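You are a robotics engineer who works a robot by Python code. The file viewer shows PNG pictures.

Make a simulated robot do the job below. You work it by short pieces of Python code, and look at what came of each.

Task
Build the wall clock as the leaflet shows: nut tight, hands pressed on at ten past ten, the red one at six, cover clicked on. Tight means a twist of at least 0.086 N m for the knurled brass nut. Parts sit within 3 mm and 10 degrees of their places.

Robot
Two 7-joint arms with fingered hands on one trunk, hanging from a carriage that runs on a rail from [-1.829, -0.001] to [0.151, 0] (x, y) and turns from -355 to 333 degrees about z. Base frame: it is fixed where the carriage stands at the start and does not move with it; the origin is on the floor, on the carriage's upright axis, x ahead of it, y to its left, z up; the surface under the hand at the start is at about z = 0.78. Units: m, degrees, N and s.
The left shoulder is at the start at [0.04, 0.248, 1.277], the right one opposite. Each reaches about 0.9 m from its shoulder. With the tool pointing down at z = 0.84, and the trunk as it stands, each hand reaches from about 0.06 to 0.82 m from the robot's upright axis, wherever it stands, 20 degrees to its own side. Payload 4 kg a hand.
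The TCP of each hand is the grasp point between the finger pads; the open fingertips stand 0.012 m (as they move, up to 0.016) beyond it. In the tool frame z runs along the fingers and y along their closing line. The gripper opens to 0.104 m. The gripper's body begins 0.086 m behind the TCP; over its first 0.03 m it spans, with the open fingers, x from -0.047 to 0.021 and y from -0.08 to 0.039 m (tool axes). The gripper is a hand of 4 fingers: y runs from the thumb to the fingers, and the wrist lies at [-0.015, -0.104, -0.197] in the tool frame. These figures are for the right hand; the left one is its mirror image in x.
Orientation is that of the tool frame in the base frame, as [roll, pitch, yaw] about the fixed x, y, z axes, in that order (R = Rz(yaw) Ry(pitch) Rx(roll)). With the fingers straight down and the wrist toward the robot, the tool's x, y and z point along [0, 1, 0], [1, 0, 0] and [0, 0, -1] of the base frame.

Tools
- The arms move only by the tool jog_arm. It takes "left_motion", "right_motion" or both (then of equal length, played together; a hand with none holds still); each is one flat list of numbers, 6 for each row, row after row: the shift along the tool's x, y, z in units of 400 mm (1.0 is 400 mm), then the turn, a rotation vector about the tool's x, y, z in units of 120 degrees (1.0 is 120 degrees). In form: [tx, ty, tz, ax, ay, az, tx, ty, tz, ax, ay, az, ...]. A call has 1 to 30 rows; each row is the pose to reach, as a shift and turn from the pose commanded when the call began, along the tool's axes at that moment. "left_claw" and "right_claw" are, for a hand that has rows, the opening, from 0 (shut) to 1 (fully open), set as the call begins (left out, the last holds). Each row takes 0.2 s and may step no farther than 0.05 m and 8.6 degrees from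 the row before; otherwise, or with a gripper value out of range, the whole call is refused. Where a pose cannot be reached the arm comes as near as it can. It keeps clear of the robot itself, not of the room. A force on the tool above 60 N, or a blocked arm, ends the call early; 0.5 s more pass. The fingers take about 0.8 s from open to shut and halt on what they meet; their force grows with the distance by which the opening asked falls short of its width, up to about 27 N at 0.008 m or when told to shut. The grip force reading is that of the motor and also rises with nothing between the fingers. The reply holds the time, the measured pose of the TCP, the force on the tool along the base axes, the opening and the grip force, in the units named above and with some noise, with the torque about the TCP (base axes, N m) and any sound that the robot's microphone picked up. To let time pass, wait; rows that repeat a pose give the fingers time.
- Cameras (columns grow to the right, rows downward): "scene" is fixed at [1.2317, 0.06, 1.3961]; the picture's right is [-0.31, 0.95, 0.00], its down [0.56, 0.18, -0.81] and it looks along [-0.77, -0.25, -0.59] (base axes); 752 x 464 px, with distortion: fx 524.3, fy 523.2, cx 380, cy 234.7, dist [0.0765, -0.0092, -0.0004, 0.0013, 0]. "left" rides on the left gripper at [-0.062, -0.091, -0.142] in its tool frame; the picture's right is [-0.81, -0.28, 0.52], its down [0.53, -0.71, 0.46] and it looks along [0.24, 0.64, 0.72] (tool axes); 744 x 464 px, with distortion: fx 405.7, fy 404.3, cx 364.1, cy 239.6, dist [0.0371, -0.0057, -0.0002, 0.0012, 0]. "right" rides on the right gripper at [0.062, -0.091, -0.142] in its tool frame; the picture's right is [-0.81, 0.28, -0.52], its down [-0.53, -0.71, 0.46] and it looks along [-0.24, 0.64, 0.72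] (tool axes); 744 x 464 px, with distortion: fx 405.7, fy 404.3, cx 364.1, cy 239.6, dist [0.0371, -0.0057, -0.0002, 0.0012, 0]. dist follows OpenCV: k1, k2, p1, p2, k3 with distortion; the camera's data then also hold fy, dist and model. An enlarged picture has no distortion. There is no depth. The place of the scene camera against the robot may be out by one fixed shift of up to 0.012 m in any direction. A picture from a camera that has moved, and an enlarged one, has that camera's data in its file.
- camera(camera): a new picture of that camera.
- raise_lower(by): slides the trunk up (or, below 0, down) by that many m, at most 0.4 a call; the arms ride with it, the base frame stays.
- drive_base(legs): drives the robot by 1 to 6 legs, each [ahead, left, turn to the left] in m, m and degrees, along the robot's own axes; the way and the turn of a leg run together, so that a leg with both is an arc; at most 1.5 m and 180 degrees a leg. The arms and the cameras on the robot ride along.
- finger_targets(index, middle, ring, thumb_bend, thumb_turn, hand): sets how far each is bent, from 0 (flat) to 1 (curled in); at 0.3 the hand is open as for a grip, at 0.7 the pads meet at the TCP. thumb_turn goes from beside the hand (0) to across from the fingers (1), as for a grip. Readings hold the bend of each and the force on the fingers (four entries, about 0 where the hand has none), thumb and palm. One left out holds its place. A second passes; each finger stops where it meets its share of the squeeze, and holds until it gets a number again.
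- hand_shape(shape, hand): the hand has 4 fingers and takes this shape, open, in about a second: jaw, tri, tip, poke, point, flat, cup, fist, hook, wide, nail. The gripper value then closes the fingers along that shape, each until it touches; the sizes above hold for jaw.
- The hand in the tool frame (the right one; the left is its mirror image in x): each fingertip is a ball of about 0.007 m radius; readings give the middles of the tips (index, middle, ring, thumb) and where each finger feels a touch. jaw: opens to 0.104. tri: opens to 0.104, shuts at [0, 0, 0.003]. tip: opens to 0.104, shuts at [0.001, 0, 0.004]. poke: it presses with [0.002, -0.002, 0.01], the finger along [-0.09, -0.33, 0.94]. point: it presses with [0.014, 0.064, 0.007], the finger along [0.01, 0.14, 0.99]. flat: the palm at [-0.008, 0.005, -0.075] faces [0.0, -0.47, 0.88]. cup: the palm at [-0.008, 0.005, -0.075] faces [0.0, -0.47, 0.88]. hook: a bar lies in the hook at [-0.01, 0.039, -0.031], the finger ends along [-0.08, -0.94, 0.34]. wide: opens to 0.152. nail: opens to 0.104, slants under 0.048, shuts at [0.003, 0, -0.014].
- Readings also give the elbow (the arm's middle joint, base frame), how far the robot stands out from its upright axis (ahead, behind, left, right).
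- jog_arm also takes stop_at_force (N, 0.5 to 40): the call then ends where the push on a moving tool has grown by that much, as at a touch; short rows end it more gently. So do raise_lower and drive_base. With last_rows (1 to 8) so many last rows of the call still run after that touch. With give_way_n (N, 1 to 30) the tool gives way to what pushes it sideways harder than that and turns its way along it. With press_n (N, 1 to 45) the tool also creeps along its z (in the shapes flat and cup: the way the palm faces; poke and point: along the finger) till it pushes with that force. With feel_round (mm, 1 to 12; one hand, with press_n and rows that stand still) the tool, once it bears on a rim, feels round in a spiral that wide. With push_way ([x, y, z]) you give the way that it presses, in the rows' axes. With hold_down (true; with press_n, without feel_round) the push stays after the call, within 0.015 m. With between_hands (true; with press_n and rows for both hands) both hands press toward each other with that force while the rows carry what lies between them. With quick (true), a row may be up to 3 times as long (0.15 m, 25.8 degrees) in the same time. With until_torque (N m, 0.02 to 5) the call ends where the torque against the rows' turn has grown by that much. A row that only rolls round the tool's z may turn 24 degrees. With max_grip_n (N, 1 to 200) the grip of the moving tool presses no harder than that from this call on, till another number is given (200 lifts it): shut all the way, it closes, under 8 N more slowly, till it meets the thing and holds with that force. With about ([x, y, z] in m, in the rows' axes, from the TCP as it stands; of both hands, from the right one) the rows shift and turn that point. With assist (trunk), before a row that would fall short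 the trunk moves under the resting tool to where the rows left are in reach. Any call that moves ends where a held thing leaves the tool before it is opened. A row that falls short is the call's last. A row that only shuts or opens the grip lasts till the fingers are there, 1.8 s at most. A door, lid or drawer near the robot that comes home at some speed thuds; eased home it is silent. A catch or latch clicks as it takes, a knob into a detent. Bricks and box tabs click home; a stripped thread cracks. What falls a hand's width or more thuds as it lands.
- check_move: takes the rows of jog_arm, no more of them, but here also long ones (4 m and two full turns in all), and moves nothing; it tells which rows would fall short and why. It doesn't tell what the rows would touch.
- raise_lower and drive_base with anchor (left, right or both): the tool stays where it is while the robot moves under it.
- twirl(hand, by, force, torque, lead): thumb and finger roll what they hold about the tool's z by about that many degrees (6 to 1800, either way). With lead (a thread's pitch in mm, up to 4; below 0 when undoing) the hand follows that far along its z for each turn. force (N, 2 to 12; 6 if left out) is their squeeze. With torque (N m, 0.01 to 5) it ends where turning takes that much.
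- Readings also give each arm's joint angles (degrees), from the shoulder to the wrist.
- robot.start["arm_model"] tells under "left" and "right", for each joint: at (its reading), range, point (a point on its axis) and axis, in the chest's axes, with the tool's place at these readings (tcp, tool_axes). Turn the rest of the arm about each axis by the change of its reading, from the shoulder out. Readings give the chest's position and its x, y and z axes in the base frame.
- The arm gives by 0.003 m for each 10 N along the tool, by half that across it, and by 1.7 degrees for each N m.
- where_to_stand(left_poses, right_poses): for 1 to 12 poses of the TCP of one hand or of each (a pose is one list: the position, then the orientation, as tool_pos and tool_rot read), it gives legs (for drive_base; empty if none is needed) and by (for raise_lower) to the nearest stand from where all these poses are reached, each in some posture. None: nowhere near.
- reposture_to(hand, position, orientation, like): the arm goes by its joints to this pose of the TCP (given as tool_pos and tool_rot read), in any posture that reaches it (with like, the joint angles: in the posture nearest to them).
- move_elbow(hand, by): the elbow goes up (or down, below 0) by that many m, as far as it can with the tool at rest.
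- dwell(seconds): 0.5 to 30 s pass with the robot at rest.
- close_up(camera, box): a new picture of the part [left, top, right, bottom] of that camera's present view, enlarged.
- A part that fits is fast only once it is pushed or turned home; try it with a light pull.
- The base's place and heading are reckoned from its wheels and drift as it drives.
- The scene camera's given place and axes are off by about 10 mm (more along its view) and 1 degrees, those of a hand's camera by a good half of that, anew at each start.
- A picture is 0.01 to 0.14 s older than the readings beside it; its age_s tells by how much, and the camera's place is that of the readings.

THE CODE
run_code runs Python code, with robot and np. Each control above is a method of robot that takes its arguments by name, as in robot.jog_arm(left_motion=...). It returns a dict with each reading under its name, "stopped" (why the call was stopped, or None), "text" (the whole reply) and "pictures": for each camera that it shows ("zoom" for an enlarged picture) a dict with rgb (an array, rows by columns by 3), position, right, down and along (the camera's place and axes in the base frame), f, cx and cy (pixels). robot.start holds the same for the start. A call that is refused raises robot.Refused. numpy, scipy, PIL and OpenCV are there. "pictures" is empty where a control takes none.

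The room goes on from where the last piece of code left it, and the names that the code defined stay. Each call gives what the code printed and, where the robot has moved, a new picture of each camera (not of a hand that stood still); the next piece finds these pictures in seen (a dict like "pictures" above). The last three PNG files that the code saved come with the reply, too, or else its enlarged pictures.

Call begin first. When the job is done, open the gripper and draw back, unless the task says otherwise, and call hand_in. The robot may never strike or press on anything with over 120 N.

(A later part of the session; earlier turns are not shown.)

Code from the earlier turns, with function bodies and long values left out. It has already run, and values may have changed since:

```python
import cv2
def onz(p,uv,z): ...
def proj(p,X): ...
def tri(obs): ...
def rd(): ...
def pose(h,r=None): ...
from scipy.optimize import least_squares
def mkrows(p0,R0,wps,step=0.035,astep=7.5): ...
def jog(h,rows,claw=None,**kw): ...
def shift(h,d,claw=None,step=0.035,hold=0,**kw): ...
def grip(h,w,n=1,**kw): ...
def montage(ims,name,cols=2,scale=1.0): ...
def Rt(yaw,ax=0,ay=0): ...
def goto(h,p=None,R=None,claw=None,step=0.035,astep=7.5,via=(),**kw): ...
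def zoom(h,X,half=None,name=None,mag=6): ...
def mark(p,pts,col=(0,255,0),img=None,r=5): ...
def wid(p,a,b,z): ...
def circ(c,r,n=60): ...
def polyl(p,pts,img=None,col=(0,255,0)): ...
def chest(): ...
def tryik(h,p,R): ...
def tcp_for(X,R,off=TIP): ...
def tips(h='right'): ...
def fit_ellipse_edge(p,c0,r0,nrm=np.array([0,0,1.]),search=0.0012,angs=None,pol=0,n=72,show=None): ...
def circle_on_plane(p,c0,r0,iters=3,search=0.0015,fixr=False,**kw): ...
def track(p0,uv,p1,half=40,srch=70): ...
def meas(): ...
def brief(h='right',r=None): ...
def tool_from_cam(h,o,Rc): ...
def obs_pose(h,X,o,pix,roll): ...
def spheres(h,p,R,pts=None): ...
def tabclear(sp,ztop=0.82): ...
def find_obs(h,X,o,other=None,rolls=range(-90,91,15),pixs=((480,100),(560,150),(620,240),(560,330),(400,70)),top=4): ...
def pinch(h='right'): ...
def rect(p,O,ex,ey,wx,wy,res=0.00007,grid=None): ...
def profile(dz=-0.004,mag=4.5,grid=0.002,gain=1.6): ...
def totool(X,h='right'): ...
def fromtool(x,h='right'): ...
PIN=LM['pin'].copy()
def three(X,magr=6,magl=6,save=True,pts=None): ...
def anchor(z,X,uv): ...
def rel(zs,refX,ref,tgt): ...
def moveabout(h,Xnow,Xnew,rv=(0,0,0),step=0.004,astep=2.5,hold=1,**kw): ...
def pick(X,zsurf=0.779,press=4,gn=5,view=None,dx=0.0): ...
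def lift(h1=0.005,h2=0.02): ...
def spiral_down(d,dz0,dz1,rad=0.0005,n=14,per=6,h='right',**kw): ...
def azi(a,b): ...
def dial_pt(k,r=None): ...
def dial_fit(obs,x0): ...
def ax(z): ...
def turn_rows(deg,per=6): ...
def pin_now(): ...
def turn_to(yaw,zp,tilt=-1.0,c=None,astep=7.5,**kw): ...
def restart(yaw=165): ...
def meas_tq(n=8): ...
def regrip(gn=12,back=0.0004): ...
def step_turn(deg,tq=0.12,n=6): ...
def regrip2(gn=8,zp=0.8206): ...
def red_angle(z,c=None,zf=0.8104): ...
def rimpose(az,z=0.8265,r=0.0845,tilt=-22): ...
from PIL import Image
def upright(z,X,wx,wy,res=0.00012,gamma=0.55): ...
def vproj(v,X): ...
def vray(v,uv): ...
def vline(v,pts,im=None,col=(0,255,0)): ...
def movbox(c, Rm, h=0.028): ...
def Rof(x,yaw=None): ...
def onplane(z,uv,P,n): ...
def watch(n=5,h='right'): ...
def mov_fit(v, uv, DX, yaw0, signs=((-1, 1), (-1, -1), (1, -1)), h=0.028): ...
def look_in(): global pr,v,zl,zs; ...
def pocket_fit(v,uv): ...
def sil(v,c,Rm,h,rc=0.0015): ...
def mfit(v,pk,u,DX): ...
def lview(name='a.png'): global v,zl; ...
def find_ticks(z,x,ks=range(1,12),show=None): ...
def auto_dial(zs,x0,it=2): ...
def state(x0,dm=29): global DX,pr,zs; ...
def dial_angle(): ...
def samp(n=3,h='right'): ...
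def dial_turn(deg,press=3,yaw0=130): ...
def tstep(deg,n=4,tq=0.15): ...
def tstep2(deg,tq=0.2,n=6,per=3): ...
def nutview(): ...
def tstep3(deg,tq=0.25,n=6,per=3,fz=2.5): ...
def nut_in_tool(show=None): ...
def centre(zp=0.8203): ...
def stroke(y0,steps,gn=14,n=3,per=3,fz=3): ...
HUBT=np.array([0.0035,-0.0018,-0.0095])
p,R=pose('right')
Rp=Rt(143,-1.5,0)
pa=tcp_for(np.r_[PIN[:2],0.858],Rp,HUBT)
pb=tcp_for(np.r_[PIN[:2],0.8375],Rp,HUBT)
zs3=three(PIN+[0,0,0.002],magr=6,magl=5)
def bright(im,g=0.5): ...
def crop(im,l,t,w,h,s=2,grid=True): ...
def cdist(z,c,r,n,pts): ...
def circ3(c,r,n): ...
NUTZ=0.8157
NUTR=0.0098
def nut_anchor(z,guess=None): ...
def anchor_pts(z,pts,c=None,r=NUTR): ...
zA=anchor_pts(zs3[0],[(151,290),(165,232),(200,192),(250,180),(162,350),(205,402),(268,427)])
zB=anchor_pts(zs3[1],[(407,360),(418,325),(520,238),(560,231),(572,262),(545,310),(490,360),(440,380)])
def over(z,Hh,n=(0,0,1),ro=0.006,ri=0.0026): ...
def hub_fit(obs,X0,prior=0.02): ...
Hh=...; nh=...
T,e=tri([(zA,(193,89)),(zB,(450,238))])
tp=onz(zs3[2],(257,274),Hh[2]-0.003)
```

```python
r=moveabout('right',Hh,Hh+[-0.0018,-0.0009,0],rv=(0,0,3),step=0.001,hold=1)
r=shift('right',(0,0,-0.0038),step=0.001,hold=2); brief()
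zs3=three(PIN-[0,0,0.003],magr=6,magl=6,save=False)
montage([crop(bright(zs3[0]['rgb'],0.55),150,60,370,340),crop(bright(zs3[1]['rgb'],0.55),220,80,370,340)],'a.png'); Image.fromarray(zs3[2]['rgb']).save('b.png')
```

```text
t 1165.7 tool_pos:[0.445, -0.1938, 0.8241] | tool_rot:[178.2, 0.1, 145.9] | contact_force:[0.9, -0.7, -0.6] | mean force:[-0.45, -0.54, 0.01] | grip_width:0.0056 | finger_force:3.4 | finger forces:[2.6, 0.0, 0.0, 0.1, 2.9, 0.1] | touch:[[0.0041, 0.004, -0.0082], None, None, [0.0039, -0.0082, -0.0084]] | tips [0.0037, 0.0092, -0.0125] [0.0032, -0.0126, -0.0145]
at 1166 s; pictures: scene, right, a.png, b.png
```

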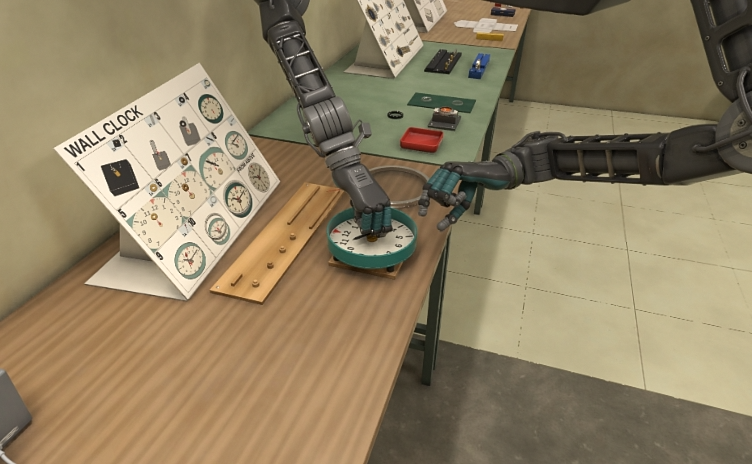

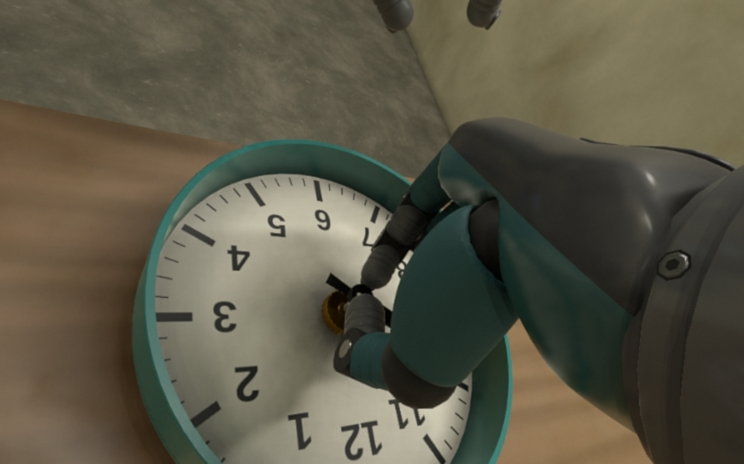

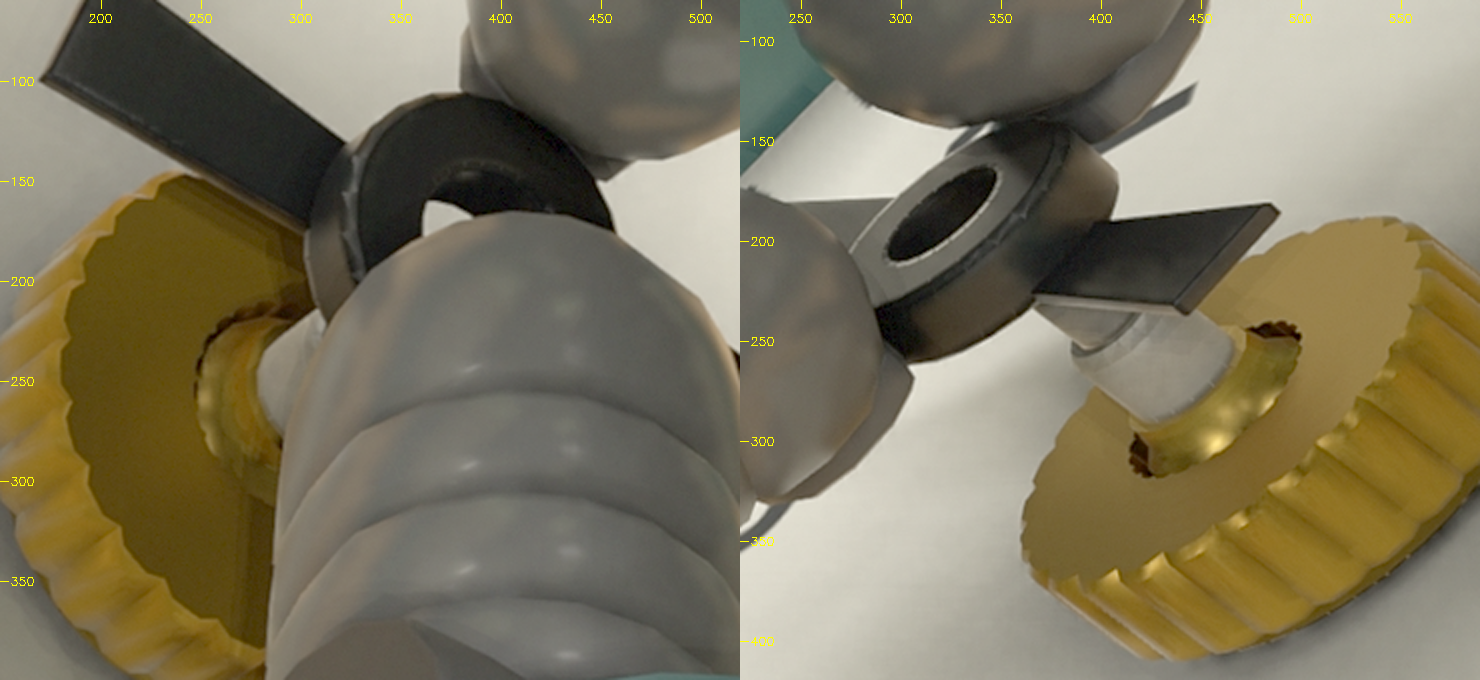

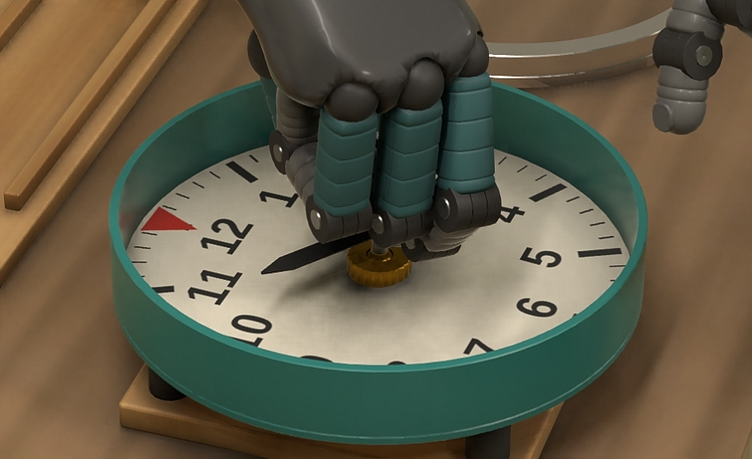

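```python
def dA(pts,l=150,t=60): return [(l+x/2-0.25,t+y/2-0.25) for x,y in pts]
def dB(pts,l=220,t=80): return [(l+(x-740)/2-0.25,t+y/2-0.25) for x,y in pts]
NUTR=0.0099
zA=anchor_pts(zs3[0],dA([(62,350),(75,270),(125,205),(175,175),(72,450),(110,530),(160,600),(225,655)]),r=NUTR)
zB=anchor_pts(zs3[1],dB([(1022,530),(1040,570),(1100,585),(1240,510),(1385,350),(1420,270),(1400,222),(1340,225),(1060,440)]),r=NUTR)
Hh,nh=hub_fit([(zA,0.0057,dA([(357,200),(365,265),(385,130),(465,93),(560,135),(612,225)])),(zA,0.0028,dA([(423,225),(435,180),(480,165),(530,180),(553,210)])),(zB,0.0028,dB([(886,258),(998,170),(925,195),(960,232)])),(zB,0.0057,dB([(1065,125),(1050,185),(960,265),(882,308)]))],Hh+[-0.0018,-0.0009,-0.0038])
montage([crop(over(zA,Hh,nh,0.0057,0.0028),150,60,370,340),crop(over(zB,Hh,nh,0.0057,0.0028),220,80,370,340)],'a.png')
T,e=tri([(zA,dA([(68,40)])[0]),(zB,dB([(1222,255)])[0])]); print('tail',T-Hh,e,np.degrees(np.arctan2(*(Hh-T)[[1,0]])))
```

```text
anchor mm [1.19 1.42] res [-3.6  0.8  2.7  5.  -2.7 -2.5  2.1  8. ]
anchor mm [1.07 1.99] res [ 1.8  1.2  3.9 -0.  -2.5  1.4  4.3 -0.1 -0.5]
hub rel pin mm [0.67 1.06 1.32] normal lean xy deg [-8.3 -2.6] rms 4.054590701561598 tool [ 0.0017 -0.0011 -0.0065]
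tail [-0.0136  0.0098 -0.0036] [1.0733485822528115e-05, 1.073348582258365e-05] -35.659321311033786
at 1166 s; pictures: a.png
```

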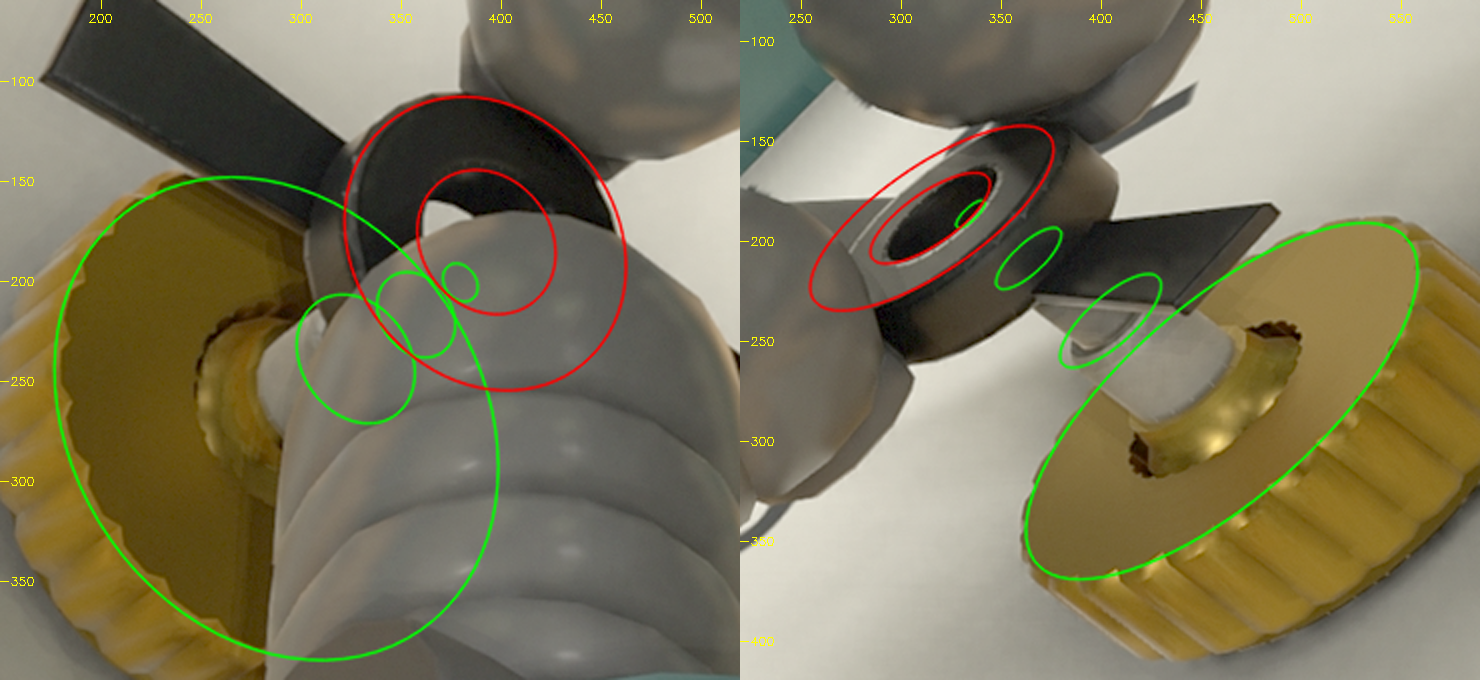

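```python
oA=dA([(357,200),(365,265),(385,130),(465,93),(560,135),(612,225)]); iA=dA([(423,225),(435,180),(480,165),(530,180),(553,210)])
iB=dB([(886,258),(998,170),(925,195),(960,232),(893,263),(990,167)]); oB=dB([(1065,135),(1050,180),(960,262),(882,305),(852,245),(890,198)])
def f(p):
    n=np.array([p[3],p[4],1.]); return np.concatenate([cdist(zA,p[:3],p[5],n,oA),cdist(zA,p[:3],p[6],n,iA),cdist(zB,p[:3],p[5],n,oB),cdist(zB,p[:3],p[6],n,iB),p[3:5]*10])
s=least_squares(f,np.r_[Hh,0,0,0.0054,0.0026],x_scale=[.001]*3+[.02]*2+[.001]*2); p=s.x; print((p[:3]-PIN)*1000,np.degrees(p[3:5]),p[5:],np.round(s.fun,1))
Hh=p[:3].copy(); nh=np.r_[p[3:5],1]; HRO,HRI=p[5:]
montage([crop(over(zA,Hh,nh,HRO,HRI),150,60,370,340),crop(over(zB,Hh,nh,HRO,HRI),220,80,370,340)],'a.png')
print('tail',T-Hh,np.degrees(np.arctan2(*(Hh-T)[[1,0]])))
```

```text
[0.9073 0.799  1.03  ] [-5.0793 -6.6336] [0.0059 0.0032] [-3.  -6.5  0.9  2.8 -0.4 -3.6 -4.9  0.9  0.7  2.7  1.4  5.7  4.9  3.6
  2.6 -3.8  0.9 -5.9  1.4  0.9  1.5 -2.4  1.4 -0.9 -1.2]
tail [-0.0139  0.0101 -0.0033] -35.89275495106697
at 1166 s; pictures: a.png
```

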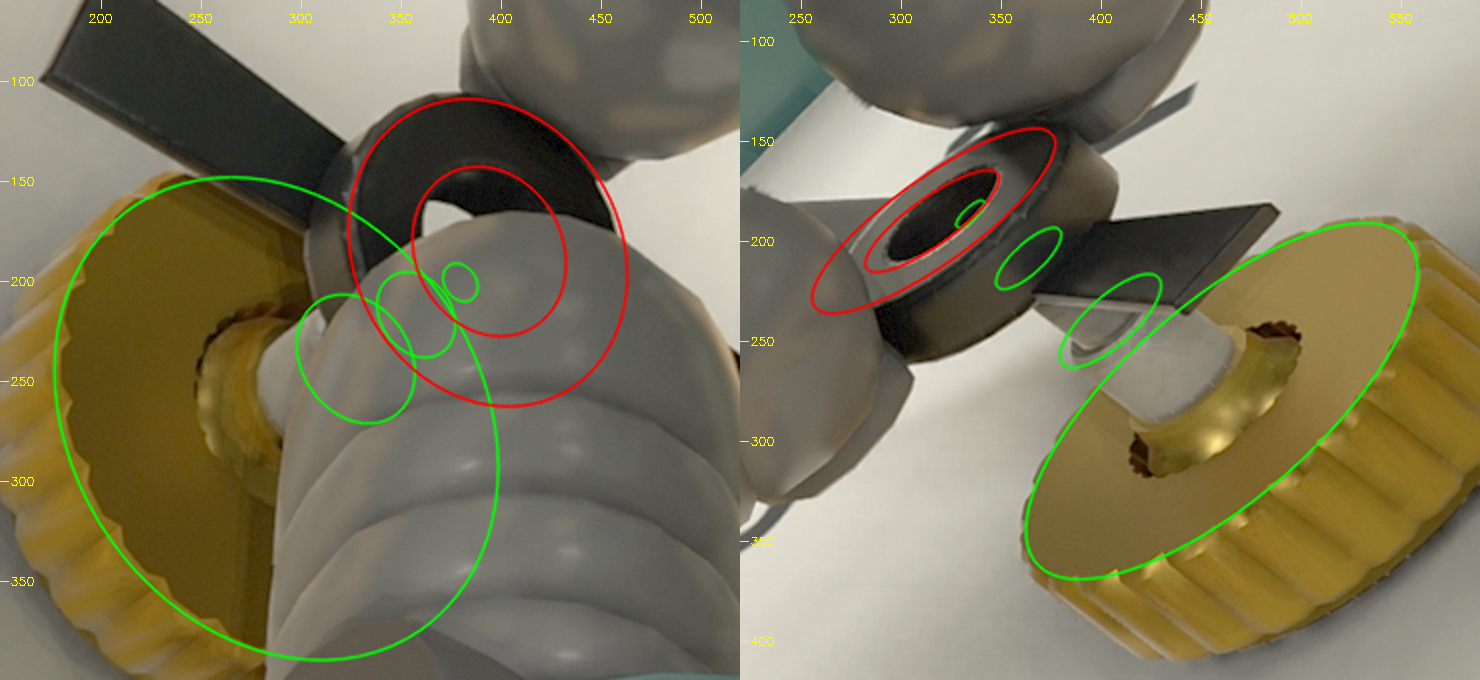

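```python
def lsq(f,x0,sc,it=15):
    x=np.array(x0,float); sc=np.array(sc,float)
    for i in range(it):
        r0=f(x); J=np.array([(f(x+np.eye(len(x))[k]*sc[k]*0.05)-f(x-np.eye(len(x))[k]*sc[k]*0.05))/0.1 for k in range(len(x))]).T
        dx=-np.linalg.solve(J.T@J+1e-3*np.eye(len(x)),J.T@r0); x=x+np.clip(dx,-1.5,1.5)*sc
        if np.abs(dx).max()<1e-3: break
    return x,f(x)
def anchor_pts(z,pts,c=None,r=NUTR):
    c=np.r_[PIN[:2],NUTZ] if c is None else c
    def mk(p):
        q=dict(z); q['position']=z['position']+p[0]*np.array(z['right'])+p[1]*np.array(z['down']); return q
    x,res=lsq(lambda p:cdist(mk(p),c,r,[0,0,1],pts),[0,0],[0.001]*2); print('anchor mm',np.round(x*1000,2),'res',np.round(res,1)); return mk(x)
zA=anchor_pts(zs3[0],dA([(62,350),(75,270),(125,205),(175,175),(72,450),(110,530),(160,600),(225,655)]),r=NUTR)
zB=anchor_pts(zs3[1],dB([(1022,530),(1040,570),(1100,585),(1240,510),(1385,350),(1420,270),(1400,222),(1340,225),(1060,440)]),r=NUTR)
p,res=lsq(f,np.r_[Hh,0,0,0.0054,0.0026],[.001]*3+[.05]*2+[.001]*2); print((p[:3]-PIN)*1000,np.degrees(p[3:5]),p[5:],np.round(res,1))
Hh=p[:3].copy(); nh=np.r_[p[3:5],1]; HRO,HRI=p[5:]
X,e=tri([(zA,dA([(487,236)])[0]),(zB,dB([(942,214)])[0])]); print((X-PIN)*1000,e)
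montage([crop(over(zA,Hh,nh,HRO,HRI),150,60,370,340),crop(over(zB,Hh,nh,HRO,HRI),220,80,370,340)],'a.png')
```

```text
anchor mm [1.19 1.42] res [-3.6  0.8  2.7  5.  -2.7 -2.5  2.1  8. ]
anchor mm [1.08 1.99] res [ 1.7  1.2  4.  -0.  -2.5  1.4  4.3 -0.1 -0.5]
[0.9084 0.7983 1.0273] [-5.0828 -6.6514] [0.0059 0.0032] [-3.  -6.5  0.9  2.8 -0.4 -3.6 -4.9  0.9  0.7  2.7  1.3  5.7  4.9  3.6
  2.6 -3.8  0.9 -5.9  1.4  0.9  1.5 -2.5  1.4 -0.9 -1.2]
[0.3664 1.1096 1.3372] [0.00030426398971622324, 0.000304263989716392]
at 1166 s; pictures: a.png
```

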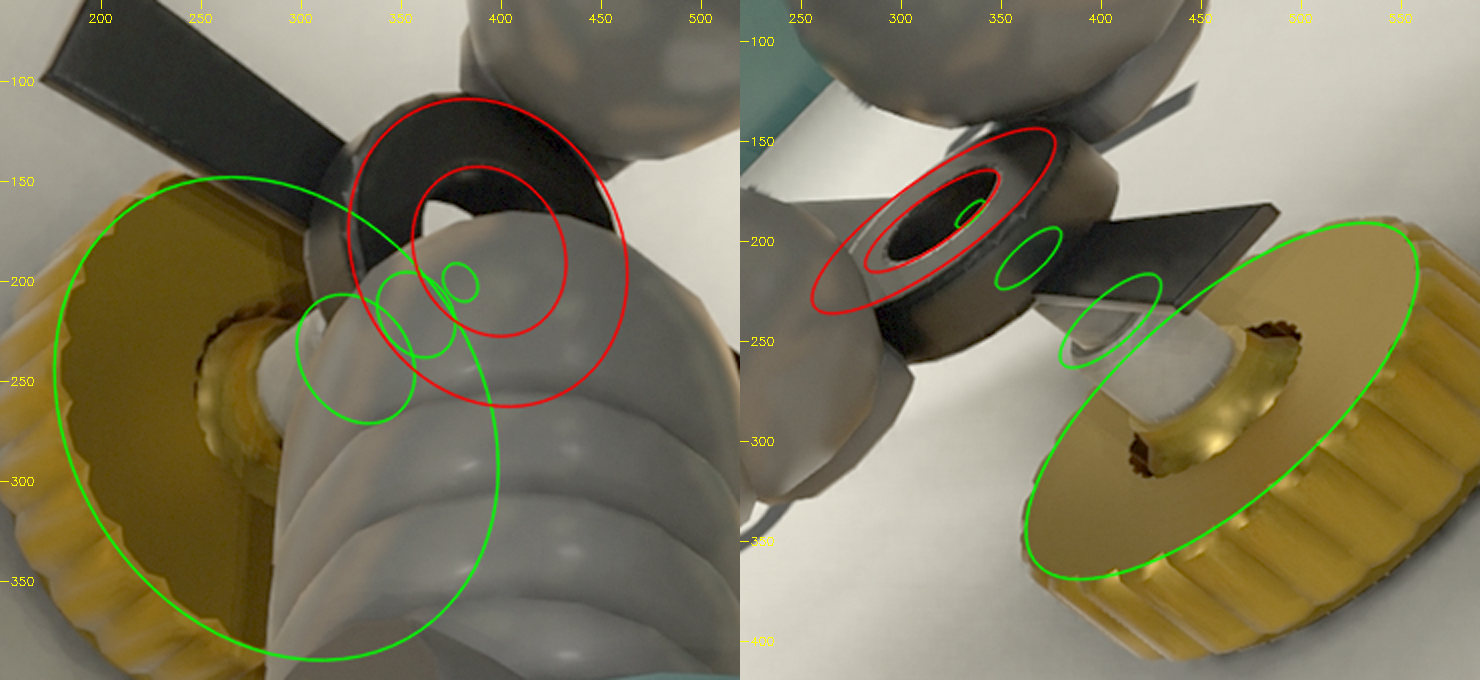

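```python
p0,R0=pose('right')
w=[(p0+[-0.0006,-0.0009,0],R0),(p0+[-0.0006,-0.0009,-0.0044],R0)]
rows=mkrows(p0,R0,w,step=0.0007); rows+=[rows[-1]]*2
r=jog('right',rows); brief()
def two(X=None,la=150,ta=60,lb=220,tb=80):
    global zs3
    zs3=three(PIN-[0,0,0.003] if X is None else X,magr=6,magl=6,save=False)
    montage([crop(bright(zs3[0]['rgb'],0.55),la,ta,370,340),crop(bright(zs3[1]['rgb'],0.55),lb,tb,370,340)],'a.png'); Image.fromarray(zs3[2]['rgb']).save('b.png')
two()
```

```text
t 1168.0 tool_pos:[0.4452, -0.1962, 0.8201] | tool_rot:[178.2, 0.1, 145.9] | contact_force:[0.2, 0.8, -0.1] | mean force:[0.16, 0.61, -0.09] | grip_width:0.0056 | finger_force:2.8 | finger forces:[2.6, 0.0, 0.0, 0.0, 2.6, 0.1] | touch:[[0.0039, 0.0033, -0.008], None, None, [0.0033, -0.0083, -0.0079]] | tips [0.0037, 0.0092, -0.0125] [0.0032, -0.0126, -0.0145]
at 1168 s; pictures: scene, right, a.png, b.png
```

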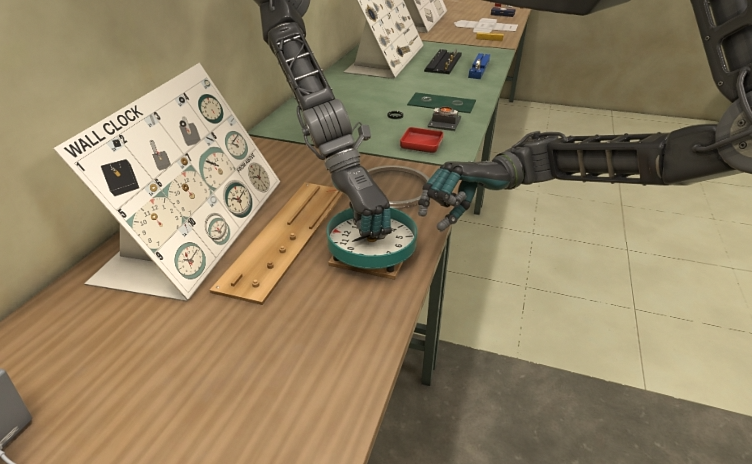

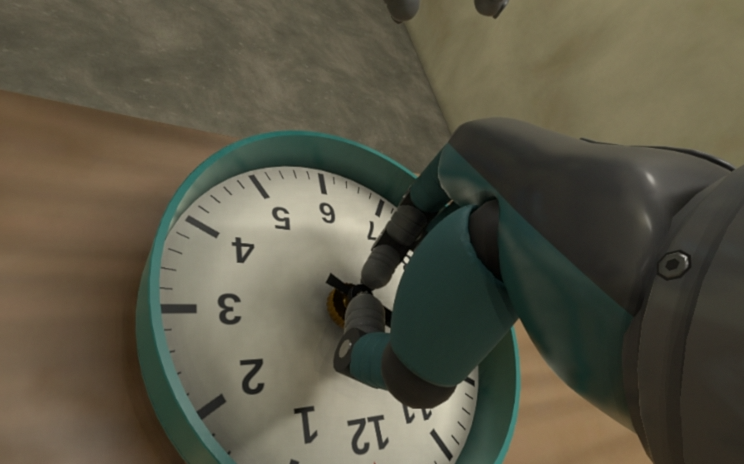

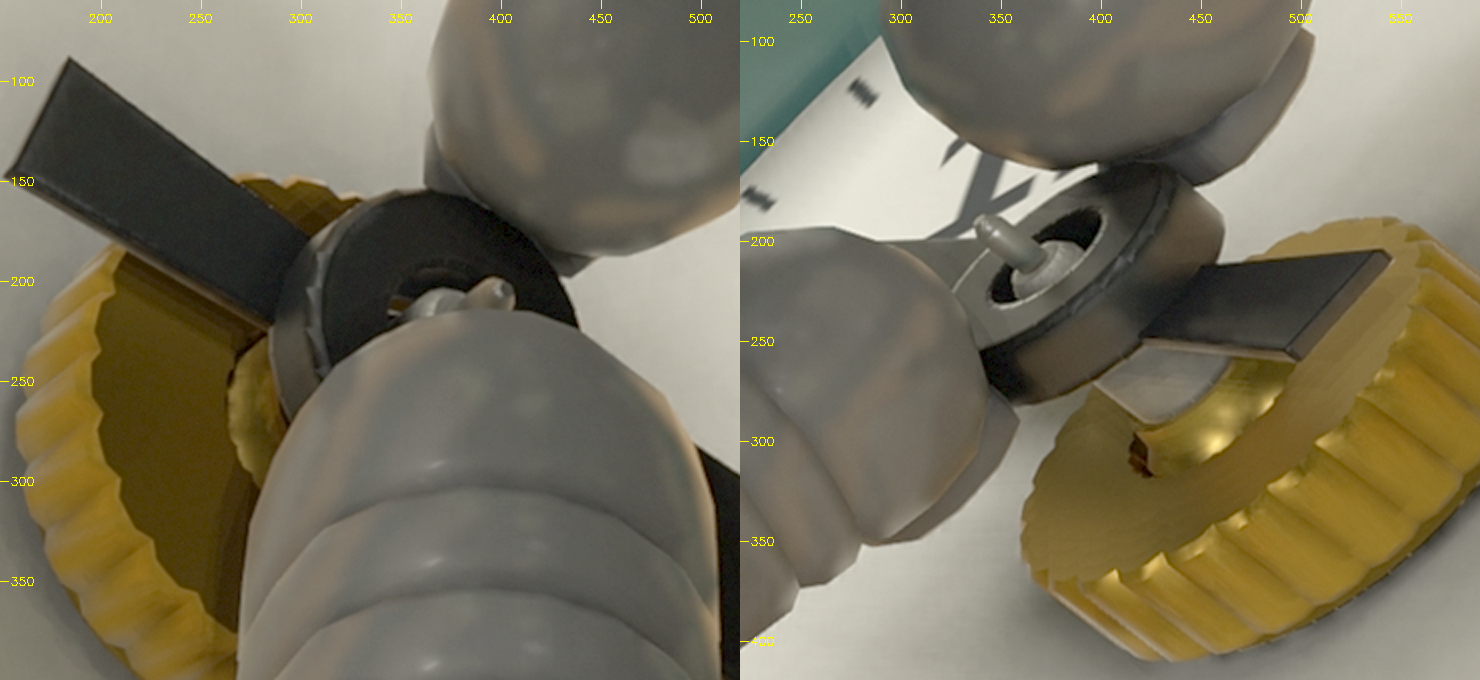

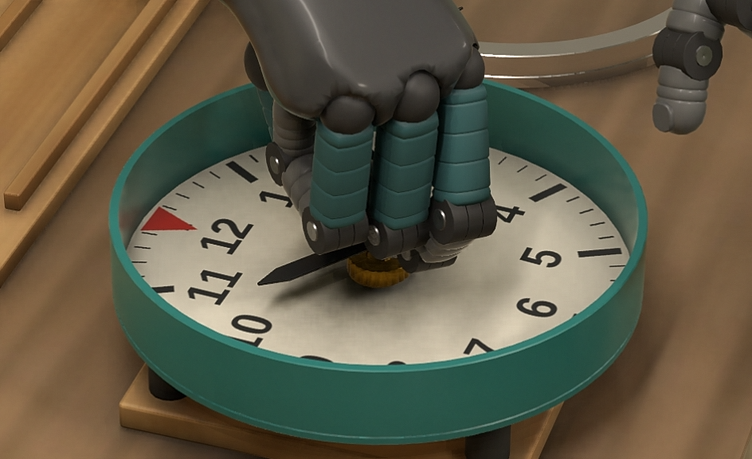

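```python
zA=anchor(zs3[0],PIN,dA([(502,290)])[0]); zB=anchor(zs3[1],PIN,dB([(983,222)])[0])
Hh,e=tri([(zA,dA([(452,335)])[0]),(zB,dB([(1048,258)])[0])]); print((Hh-PIN)*1000,e)
T,e=tri([(zA,dA([(37,117)])[0]),(zB,dB([(1340,300)])[0])]); print('tail',T-Hh,e,np.degrees(np.arctan2(*(PIN-T)[[1,0]])))
zc=anchor_pts(zs3[2],[(347,265),(352,277),(378,278),(405,272)]) if False else zs3[2]
tp=onz(zc,(259,284),Hh[2]-0.003); print('tip',tp-PIN,np.degrees(np.arctan2(*(tp-PIN)[[1,0]])),dial_angle())
r=jog('right',[np.zeros(6)]*8,press_n=3); brief(); two()
```

```text
[-0.2755 -0.4179 -3.2409] [2.417419996354098e-05, 2.417419996348585e-05]
tail [-0.0136  0.0103 -0.0031] [4.4314026123029205e-05, 4.43140261232636e-05] -35.351936269393285
tip [ 0.0347 -0.0275 -0.0062] -38.44180634488745 (np.float64(-93.7), np.float64(-94.0), 435)
t 1170.1 tool_pos:[0.4453, -0.1952, 0.8147] | tool_rot:[178.2, 0.1, 145.9] | contact_force:[0.5, -0.1, 3.1] | mean force:[-0.32, -0.14, 1.65] | grip_width:0.0061 | finger_force:6.9 | finger forces:[6.7, 0.1, 0.0, 0.0, 7.0, 0.0] | touch:[[0.0041, 0.0043, -0.0078], None, None, [0.0045, -0.0077, -0.0088]] | tips [0.0044, 0.0084, -0.0141] [0.0025, -0.0133, -0.0141]
   >> heard: snap
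at 1170 s; pictures: scene, right, a.png, b.png
```

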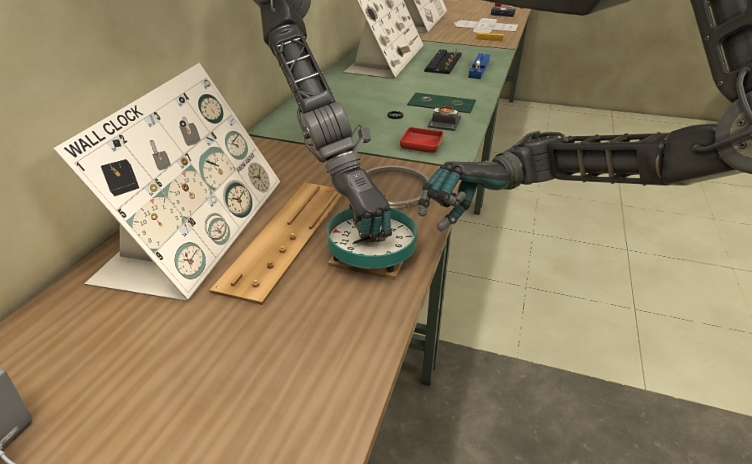

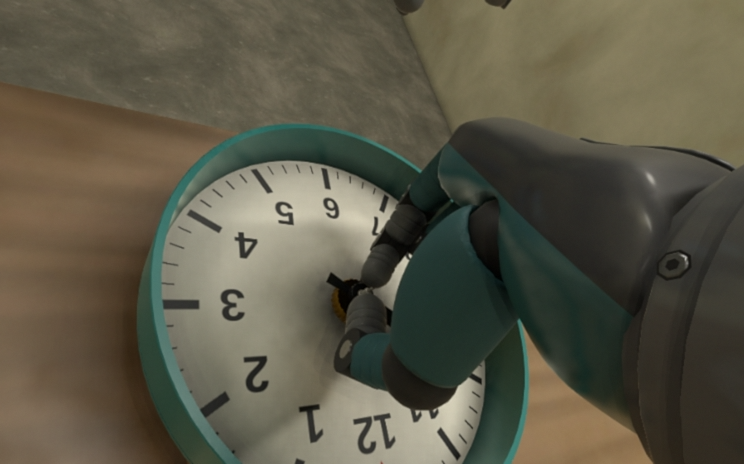

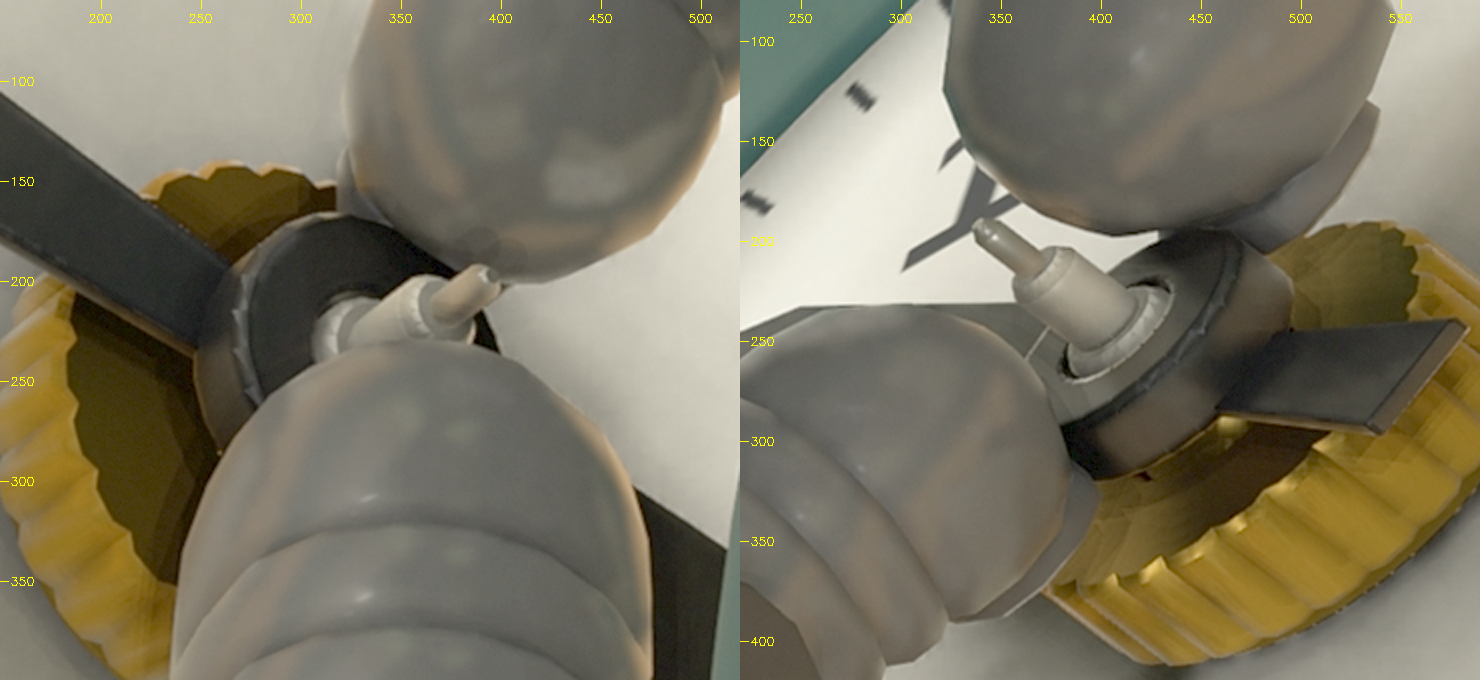

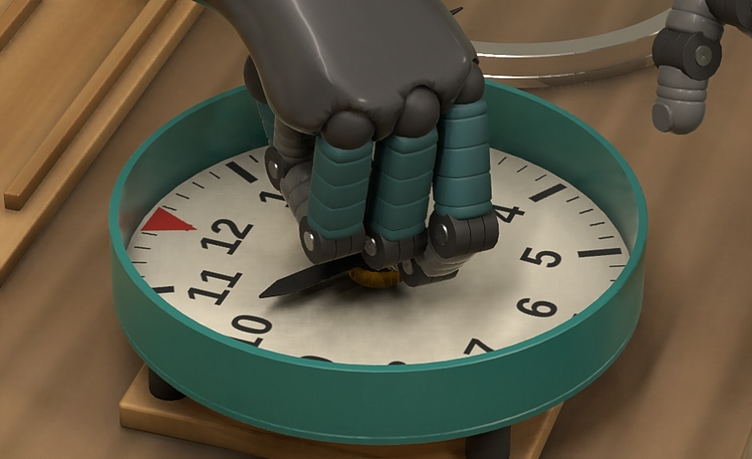

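```python
r=jog('right',[np.zeros(6)]*5,press_n=5); brief()
r=grip('right',0.016,3); brief()
r=shift('right',(0,0,0.035),step=0.005); brief()
two(); print(dial_angle())
zt=zoom('right',PIN-[0,0,0.012],mag=2,name='c.png')
```

```text
t 1171.3 tool_pos:[0.4454, -0.1952, 0.8144] | tool_rot:[178.1, 0.1, 145.9] | contact_force:[-1.6, -1.5, 4.5] | mean force:[-1.02, -0.18, 4.0] | grip_width:0.0065 | finger_force:7.0 | finger forces:[7.5, 0.0, 0.0, 0.0, 8.2, 0.0] | touch:[[0.0043, 0.0043, -0.0081], None, None, [0.0047, -0.0078, -0.0098]] | tips [0.0044, 0.0084, -0.0141] [0.0035, -0.0128, -0.016]
t 1173.2 tool_pos:[0.4454, -0.1952, 0.8144] | tool_rot:[178.2, 0.1, 145.9] | contact_force:[0.1, -0.4, 0.6] | mean force:[0.07, -0.04, 0.23] | grip_width:0.0165 | finger_force:0.1 | finger forces:[0.0, 0.1, 0.0, 0.1, 0.0, 0.0] | tips [0.0033, 0.0149, -0.0127] [0.0026, -0.0165, -0.0155]
t 1175.1 tool_pos:[0.4449, -0.196, 0.8462] | tool_rot:[178.2, 0.2, 145.9] | contact_force:[-0.1, 0.1, -0.3] | grip_width:0.0165 | finger_force:0.2 | finger forces:[0.0, 0.0, 0.1, 0.0, 0.1, 0.0] | tips [0.0033, 0.0149, -0.0127] [0.0026, -0.0165, -0.0155]
(np.float64(-93.7), np.float64(-93.8), 453)
at 1175 s; pictures: scene, right, a.png, b.png, c.png
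```

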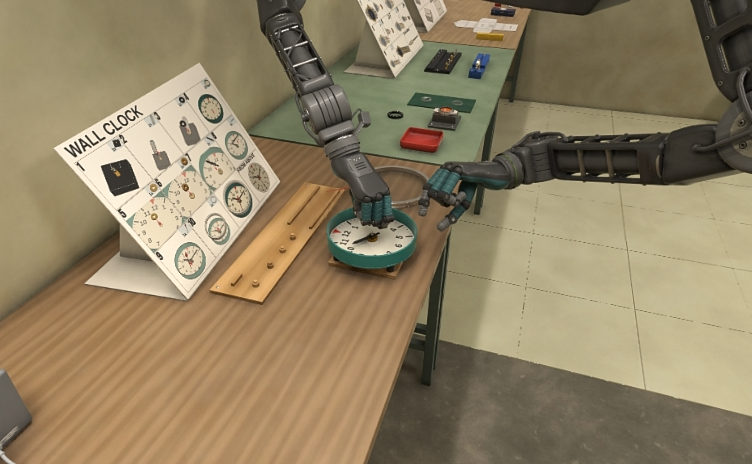

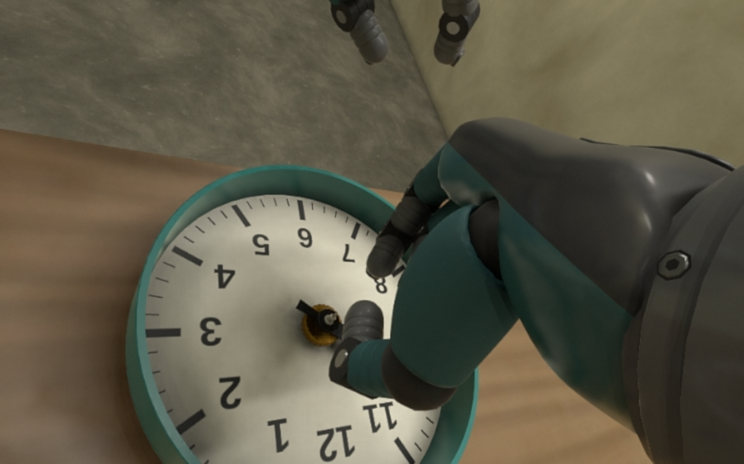

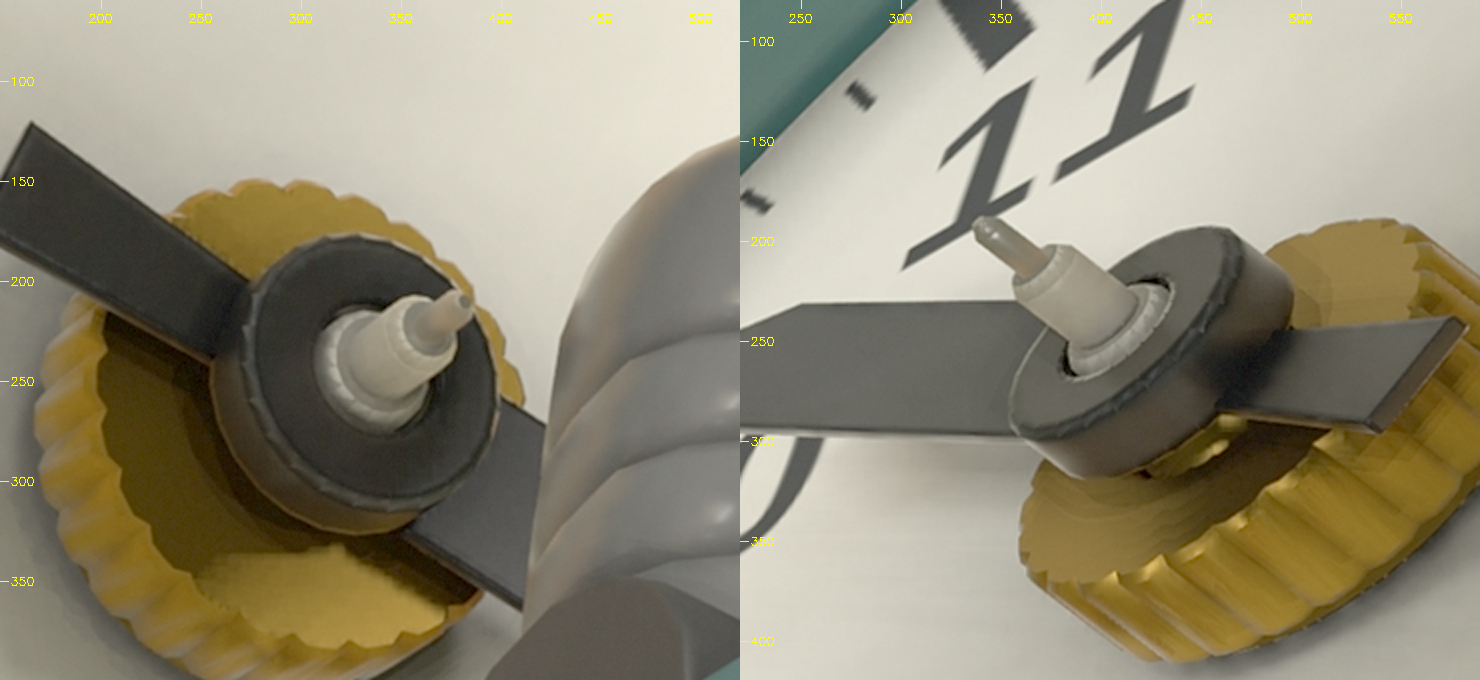

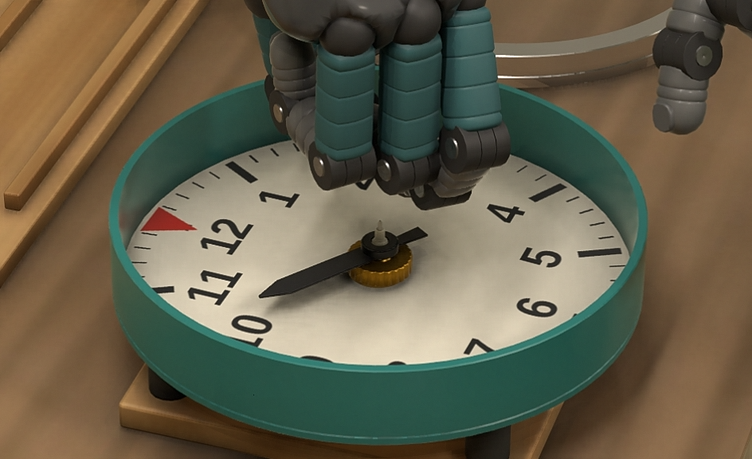

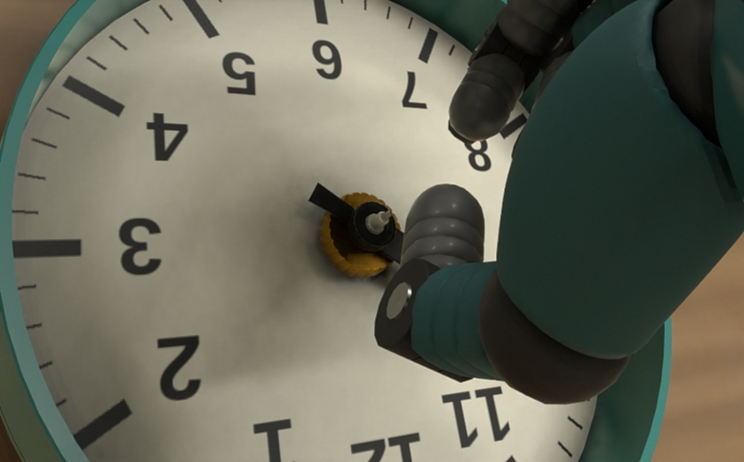

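```python
a=onz(zs3[2],(260,297),0.8186); b=onz(zs3[2],(421,232),0.8186); print('hour az',np.degrees(np.arctan2(*(a-b)[[1,0]])),np.linalg.norm(a-b))
Mx=np.array([0.3046,-0.2704,0.783]); Rm=Rt(135,-1.5,0); pm=tcp_for(Mx+[0,0,0.06],Rm); tryik('right',pm,Rm)
p,R=pose('right')
goto('right',pm,Rm,via=[(p+[0,0,0.025],R),(np.r_[pm[:2],p[2]+0.025],Rm)],step=0.02); brief()
zr=zoom('right',Mx+[-0.015,0.015,0.005],mag=2.5,name='a.png'); zs=zoom('scene',Mx+[-0.015,0.015,0.005],mag=6,name='b.png')
```

```text
hour az -36.971499478323906 0.061431957928004245
right [ 38.  66. -95. 120.  50. -21. -13.] 0.0 0.0 elbow [ 0.0027 -0.5302  1.2213] wrist [ 0.24   -0.3603  1.023 ]
t 1178.1 tool_pos:[0.3094, -0.2714, 0.8281] | tool_rot:[178.5, 0.1, 135.4] | contact_force:[-0.3, 0.2, -0.3] | grip_width:0.0165 | finger_force:0.0 | finger forces:[0.1, 0.0, 0.1, 0.0, 0.0, 0.0] | tips [0.0033, 0.0149, -0.0127] [0.0026, -0.0165, -0.0155]
at 1178 s; pictures: scene, right, a.png, b.png
```

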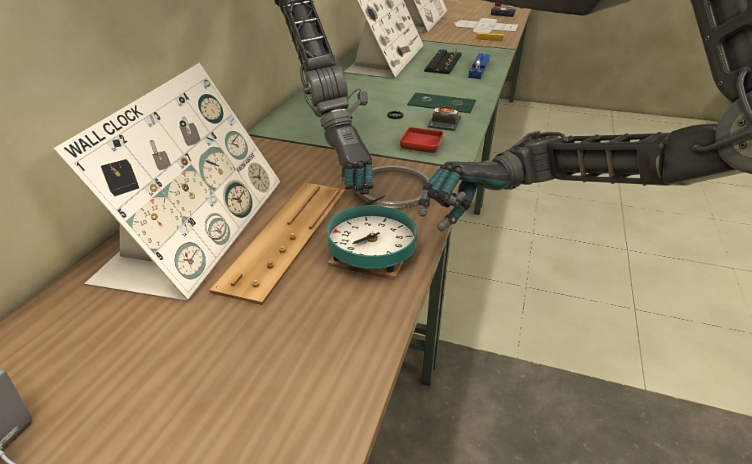

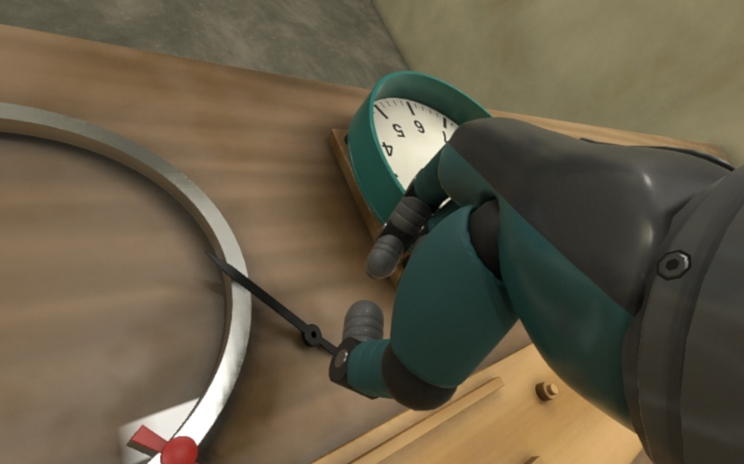

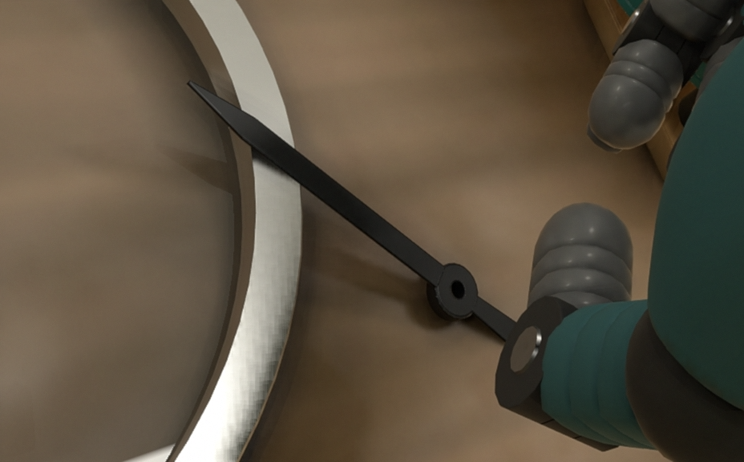

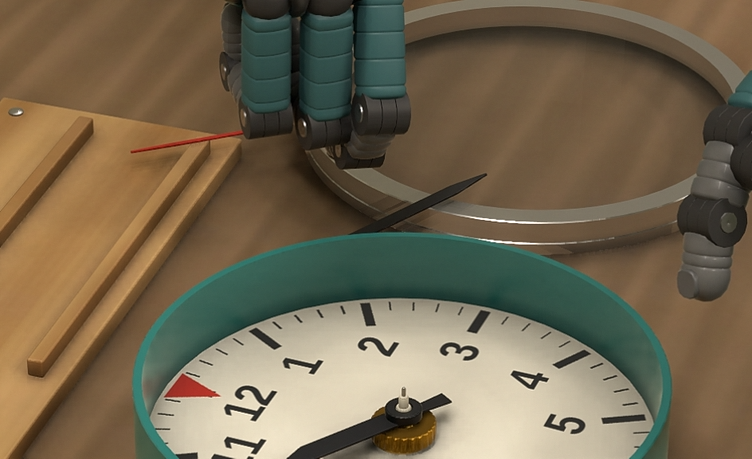

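```python
tp,e=tri([(zr,(189,83)),(zs,(487,175))]); Mh=onz(zr,(457,290),0.784); print(tp,e,Mh,np.degrees(np.arctan2(*(tp-Mh)[[1,0]])),np.degrees(np.arcsin((tp-Mh)[2]/np.linalg.norm(tp-Mh))),np.linalg.norm(tp-Mh))
az=np.degrees(np.arctan2(*(tp-Mh)[[1,0]])); Rm=Rt(az,-1.5,0); zr0=zr
goto('right',tcp_for(np.r_[Mh[:2],0.7995],Rm),Rm,step=0.008); brief(); print(pinch())
zr=zoom('right',Mh,mag=5); Image.fromarray(mark(zr,[Mh])).save('a.png')
```

```text
[ 0.259  -0.2219  0.7992] [9.280658811964639e-05, 9.28065881195561e-05] [ 0.3062 -0.2709  0.784 ] 133.9787740011946 12.624013109259389 0.06972686579167528
t 1179.8 tool_pos:[0.3062, -0.274, 0.7862] | tool_rot:[178.7, -0.4, 133.9] | contact_force:[0.6, -0.3, -0.3] | grip_width:0.0165 | finger_force:0.1 | finger forces:[0.0, 0.0, 0.0, 0.1, 0.1, 0.0] | tips [0.0033, 0.0149, -0.0127] [0.0026, -0.0165, -0.0155]
[ 0.304  -0.2721  0.8007]
at 1180 s; pictures: scene, right, a.png
```

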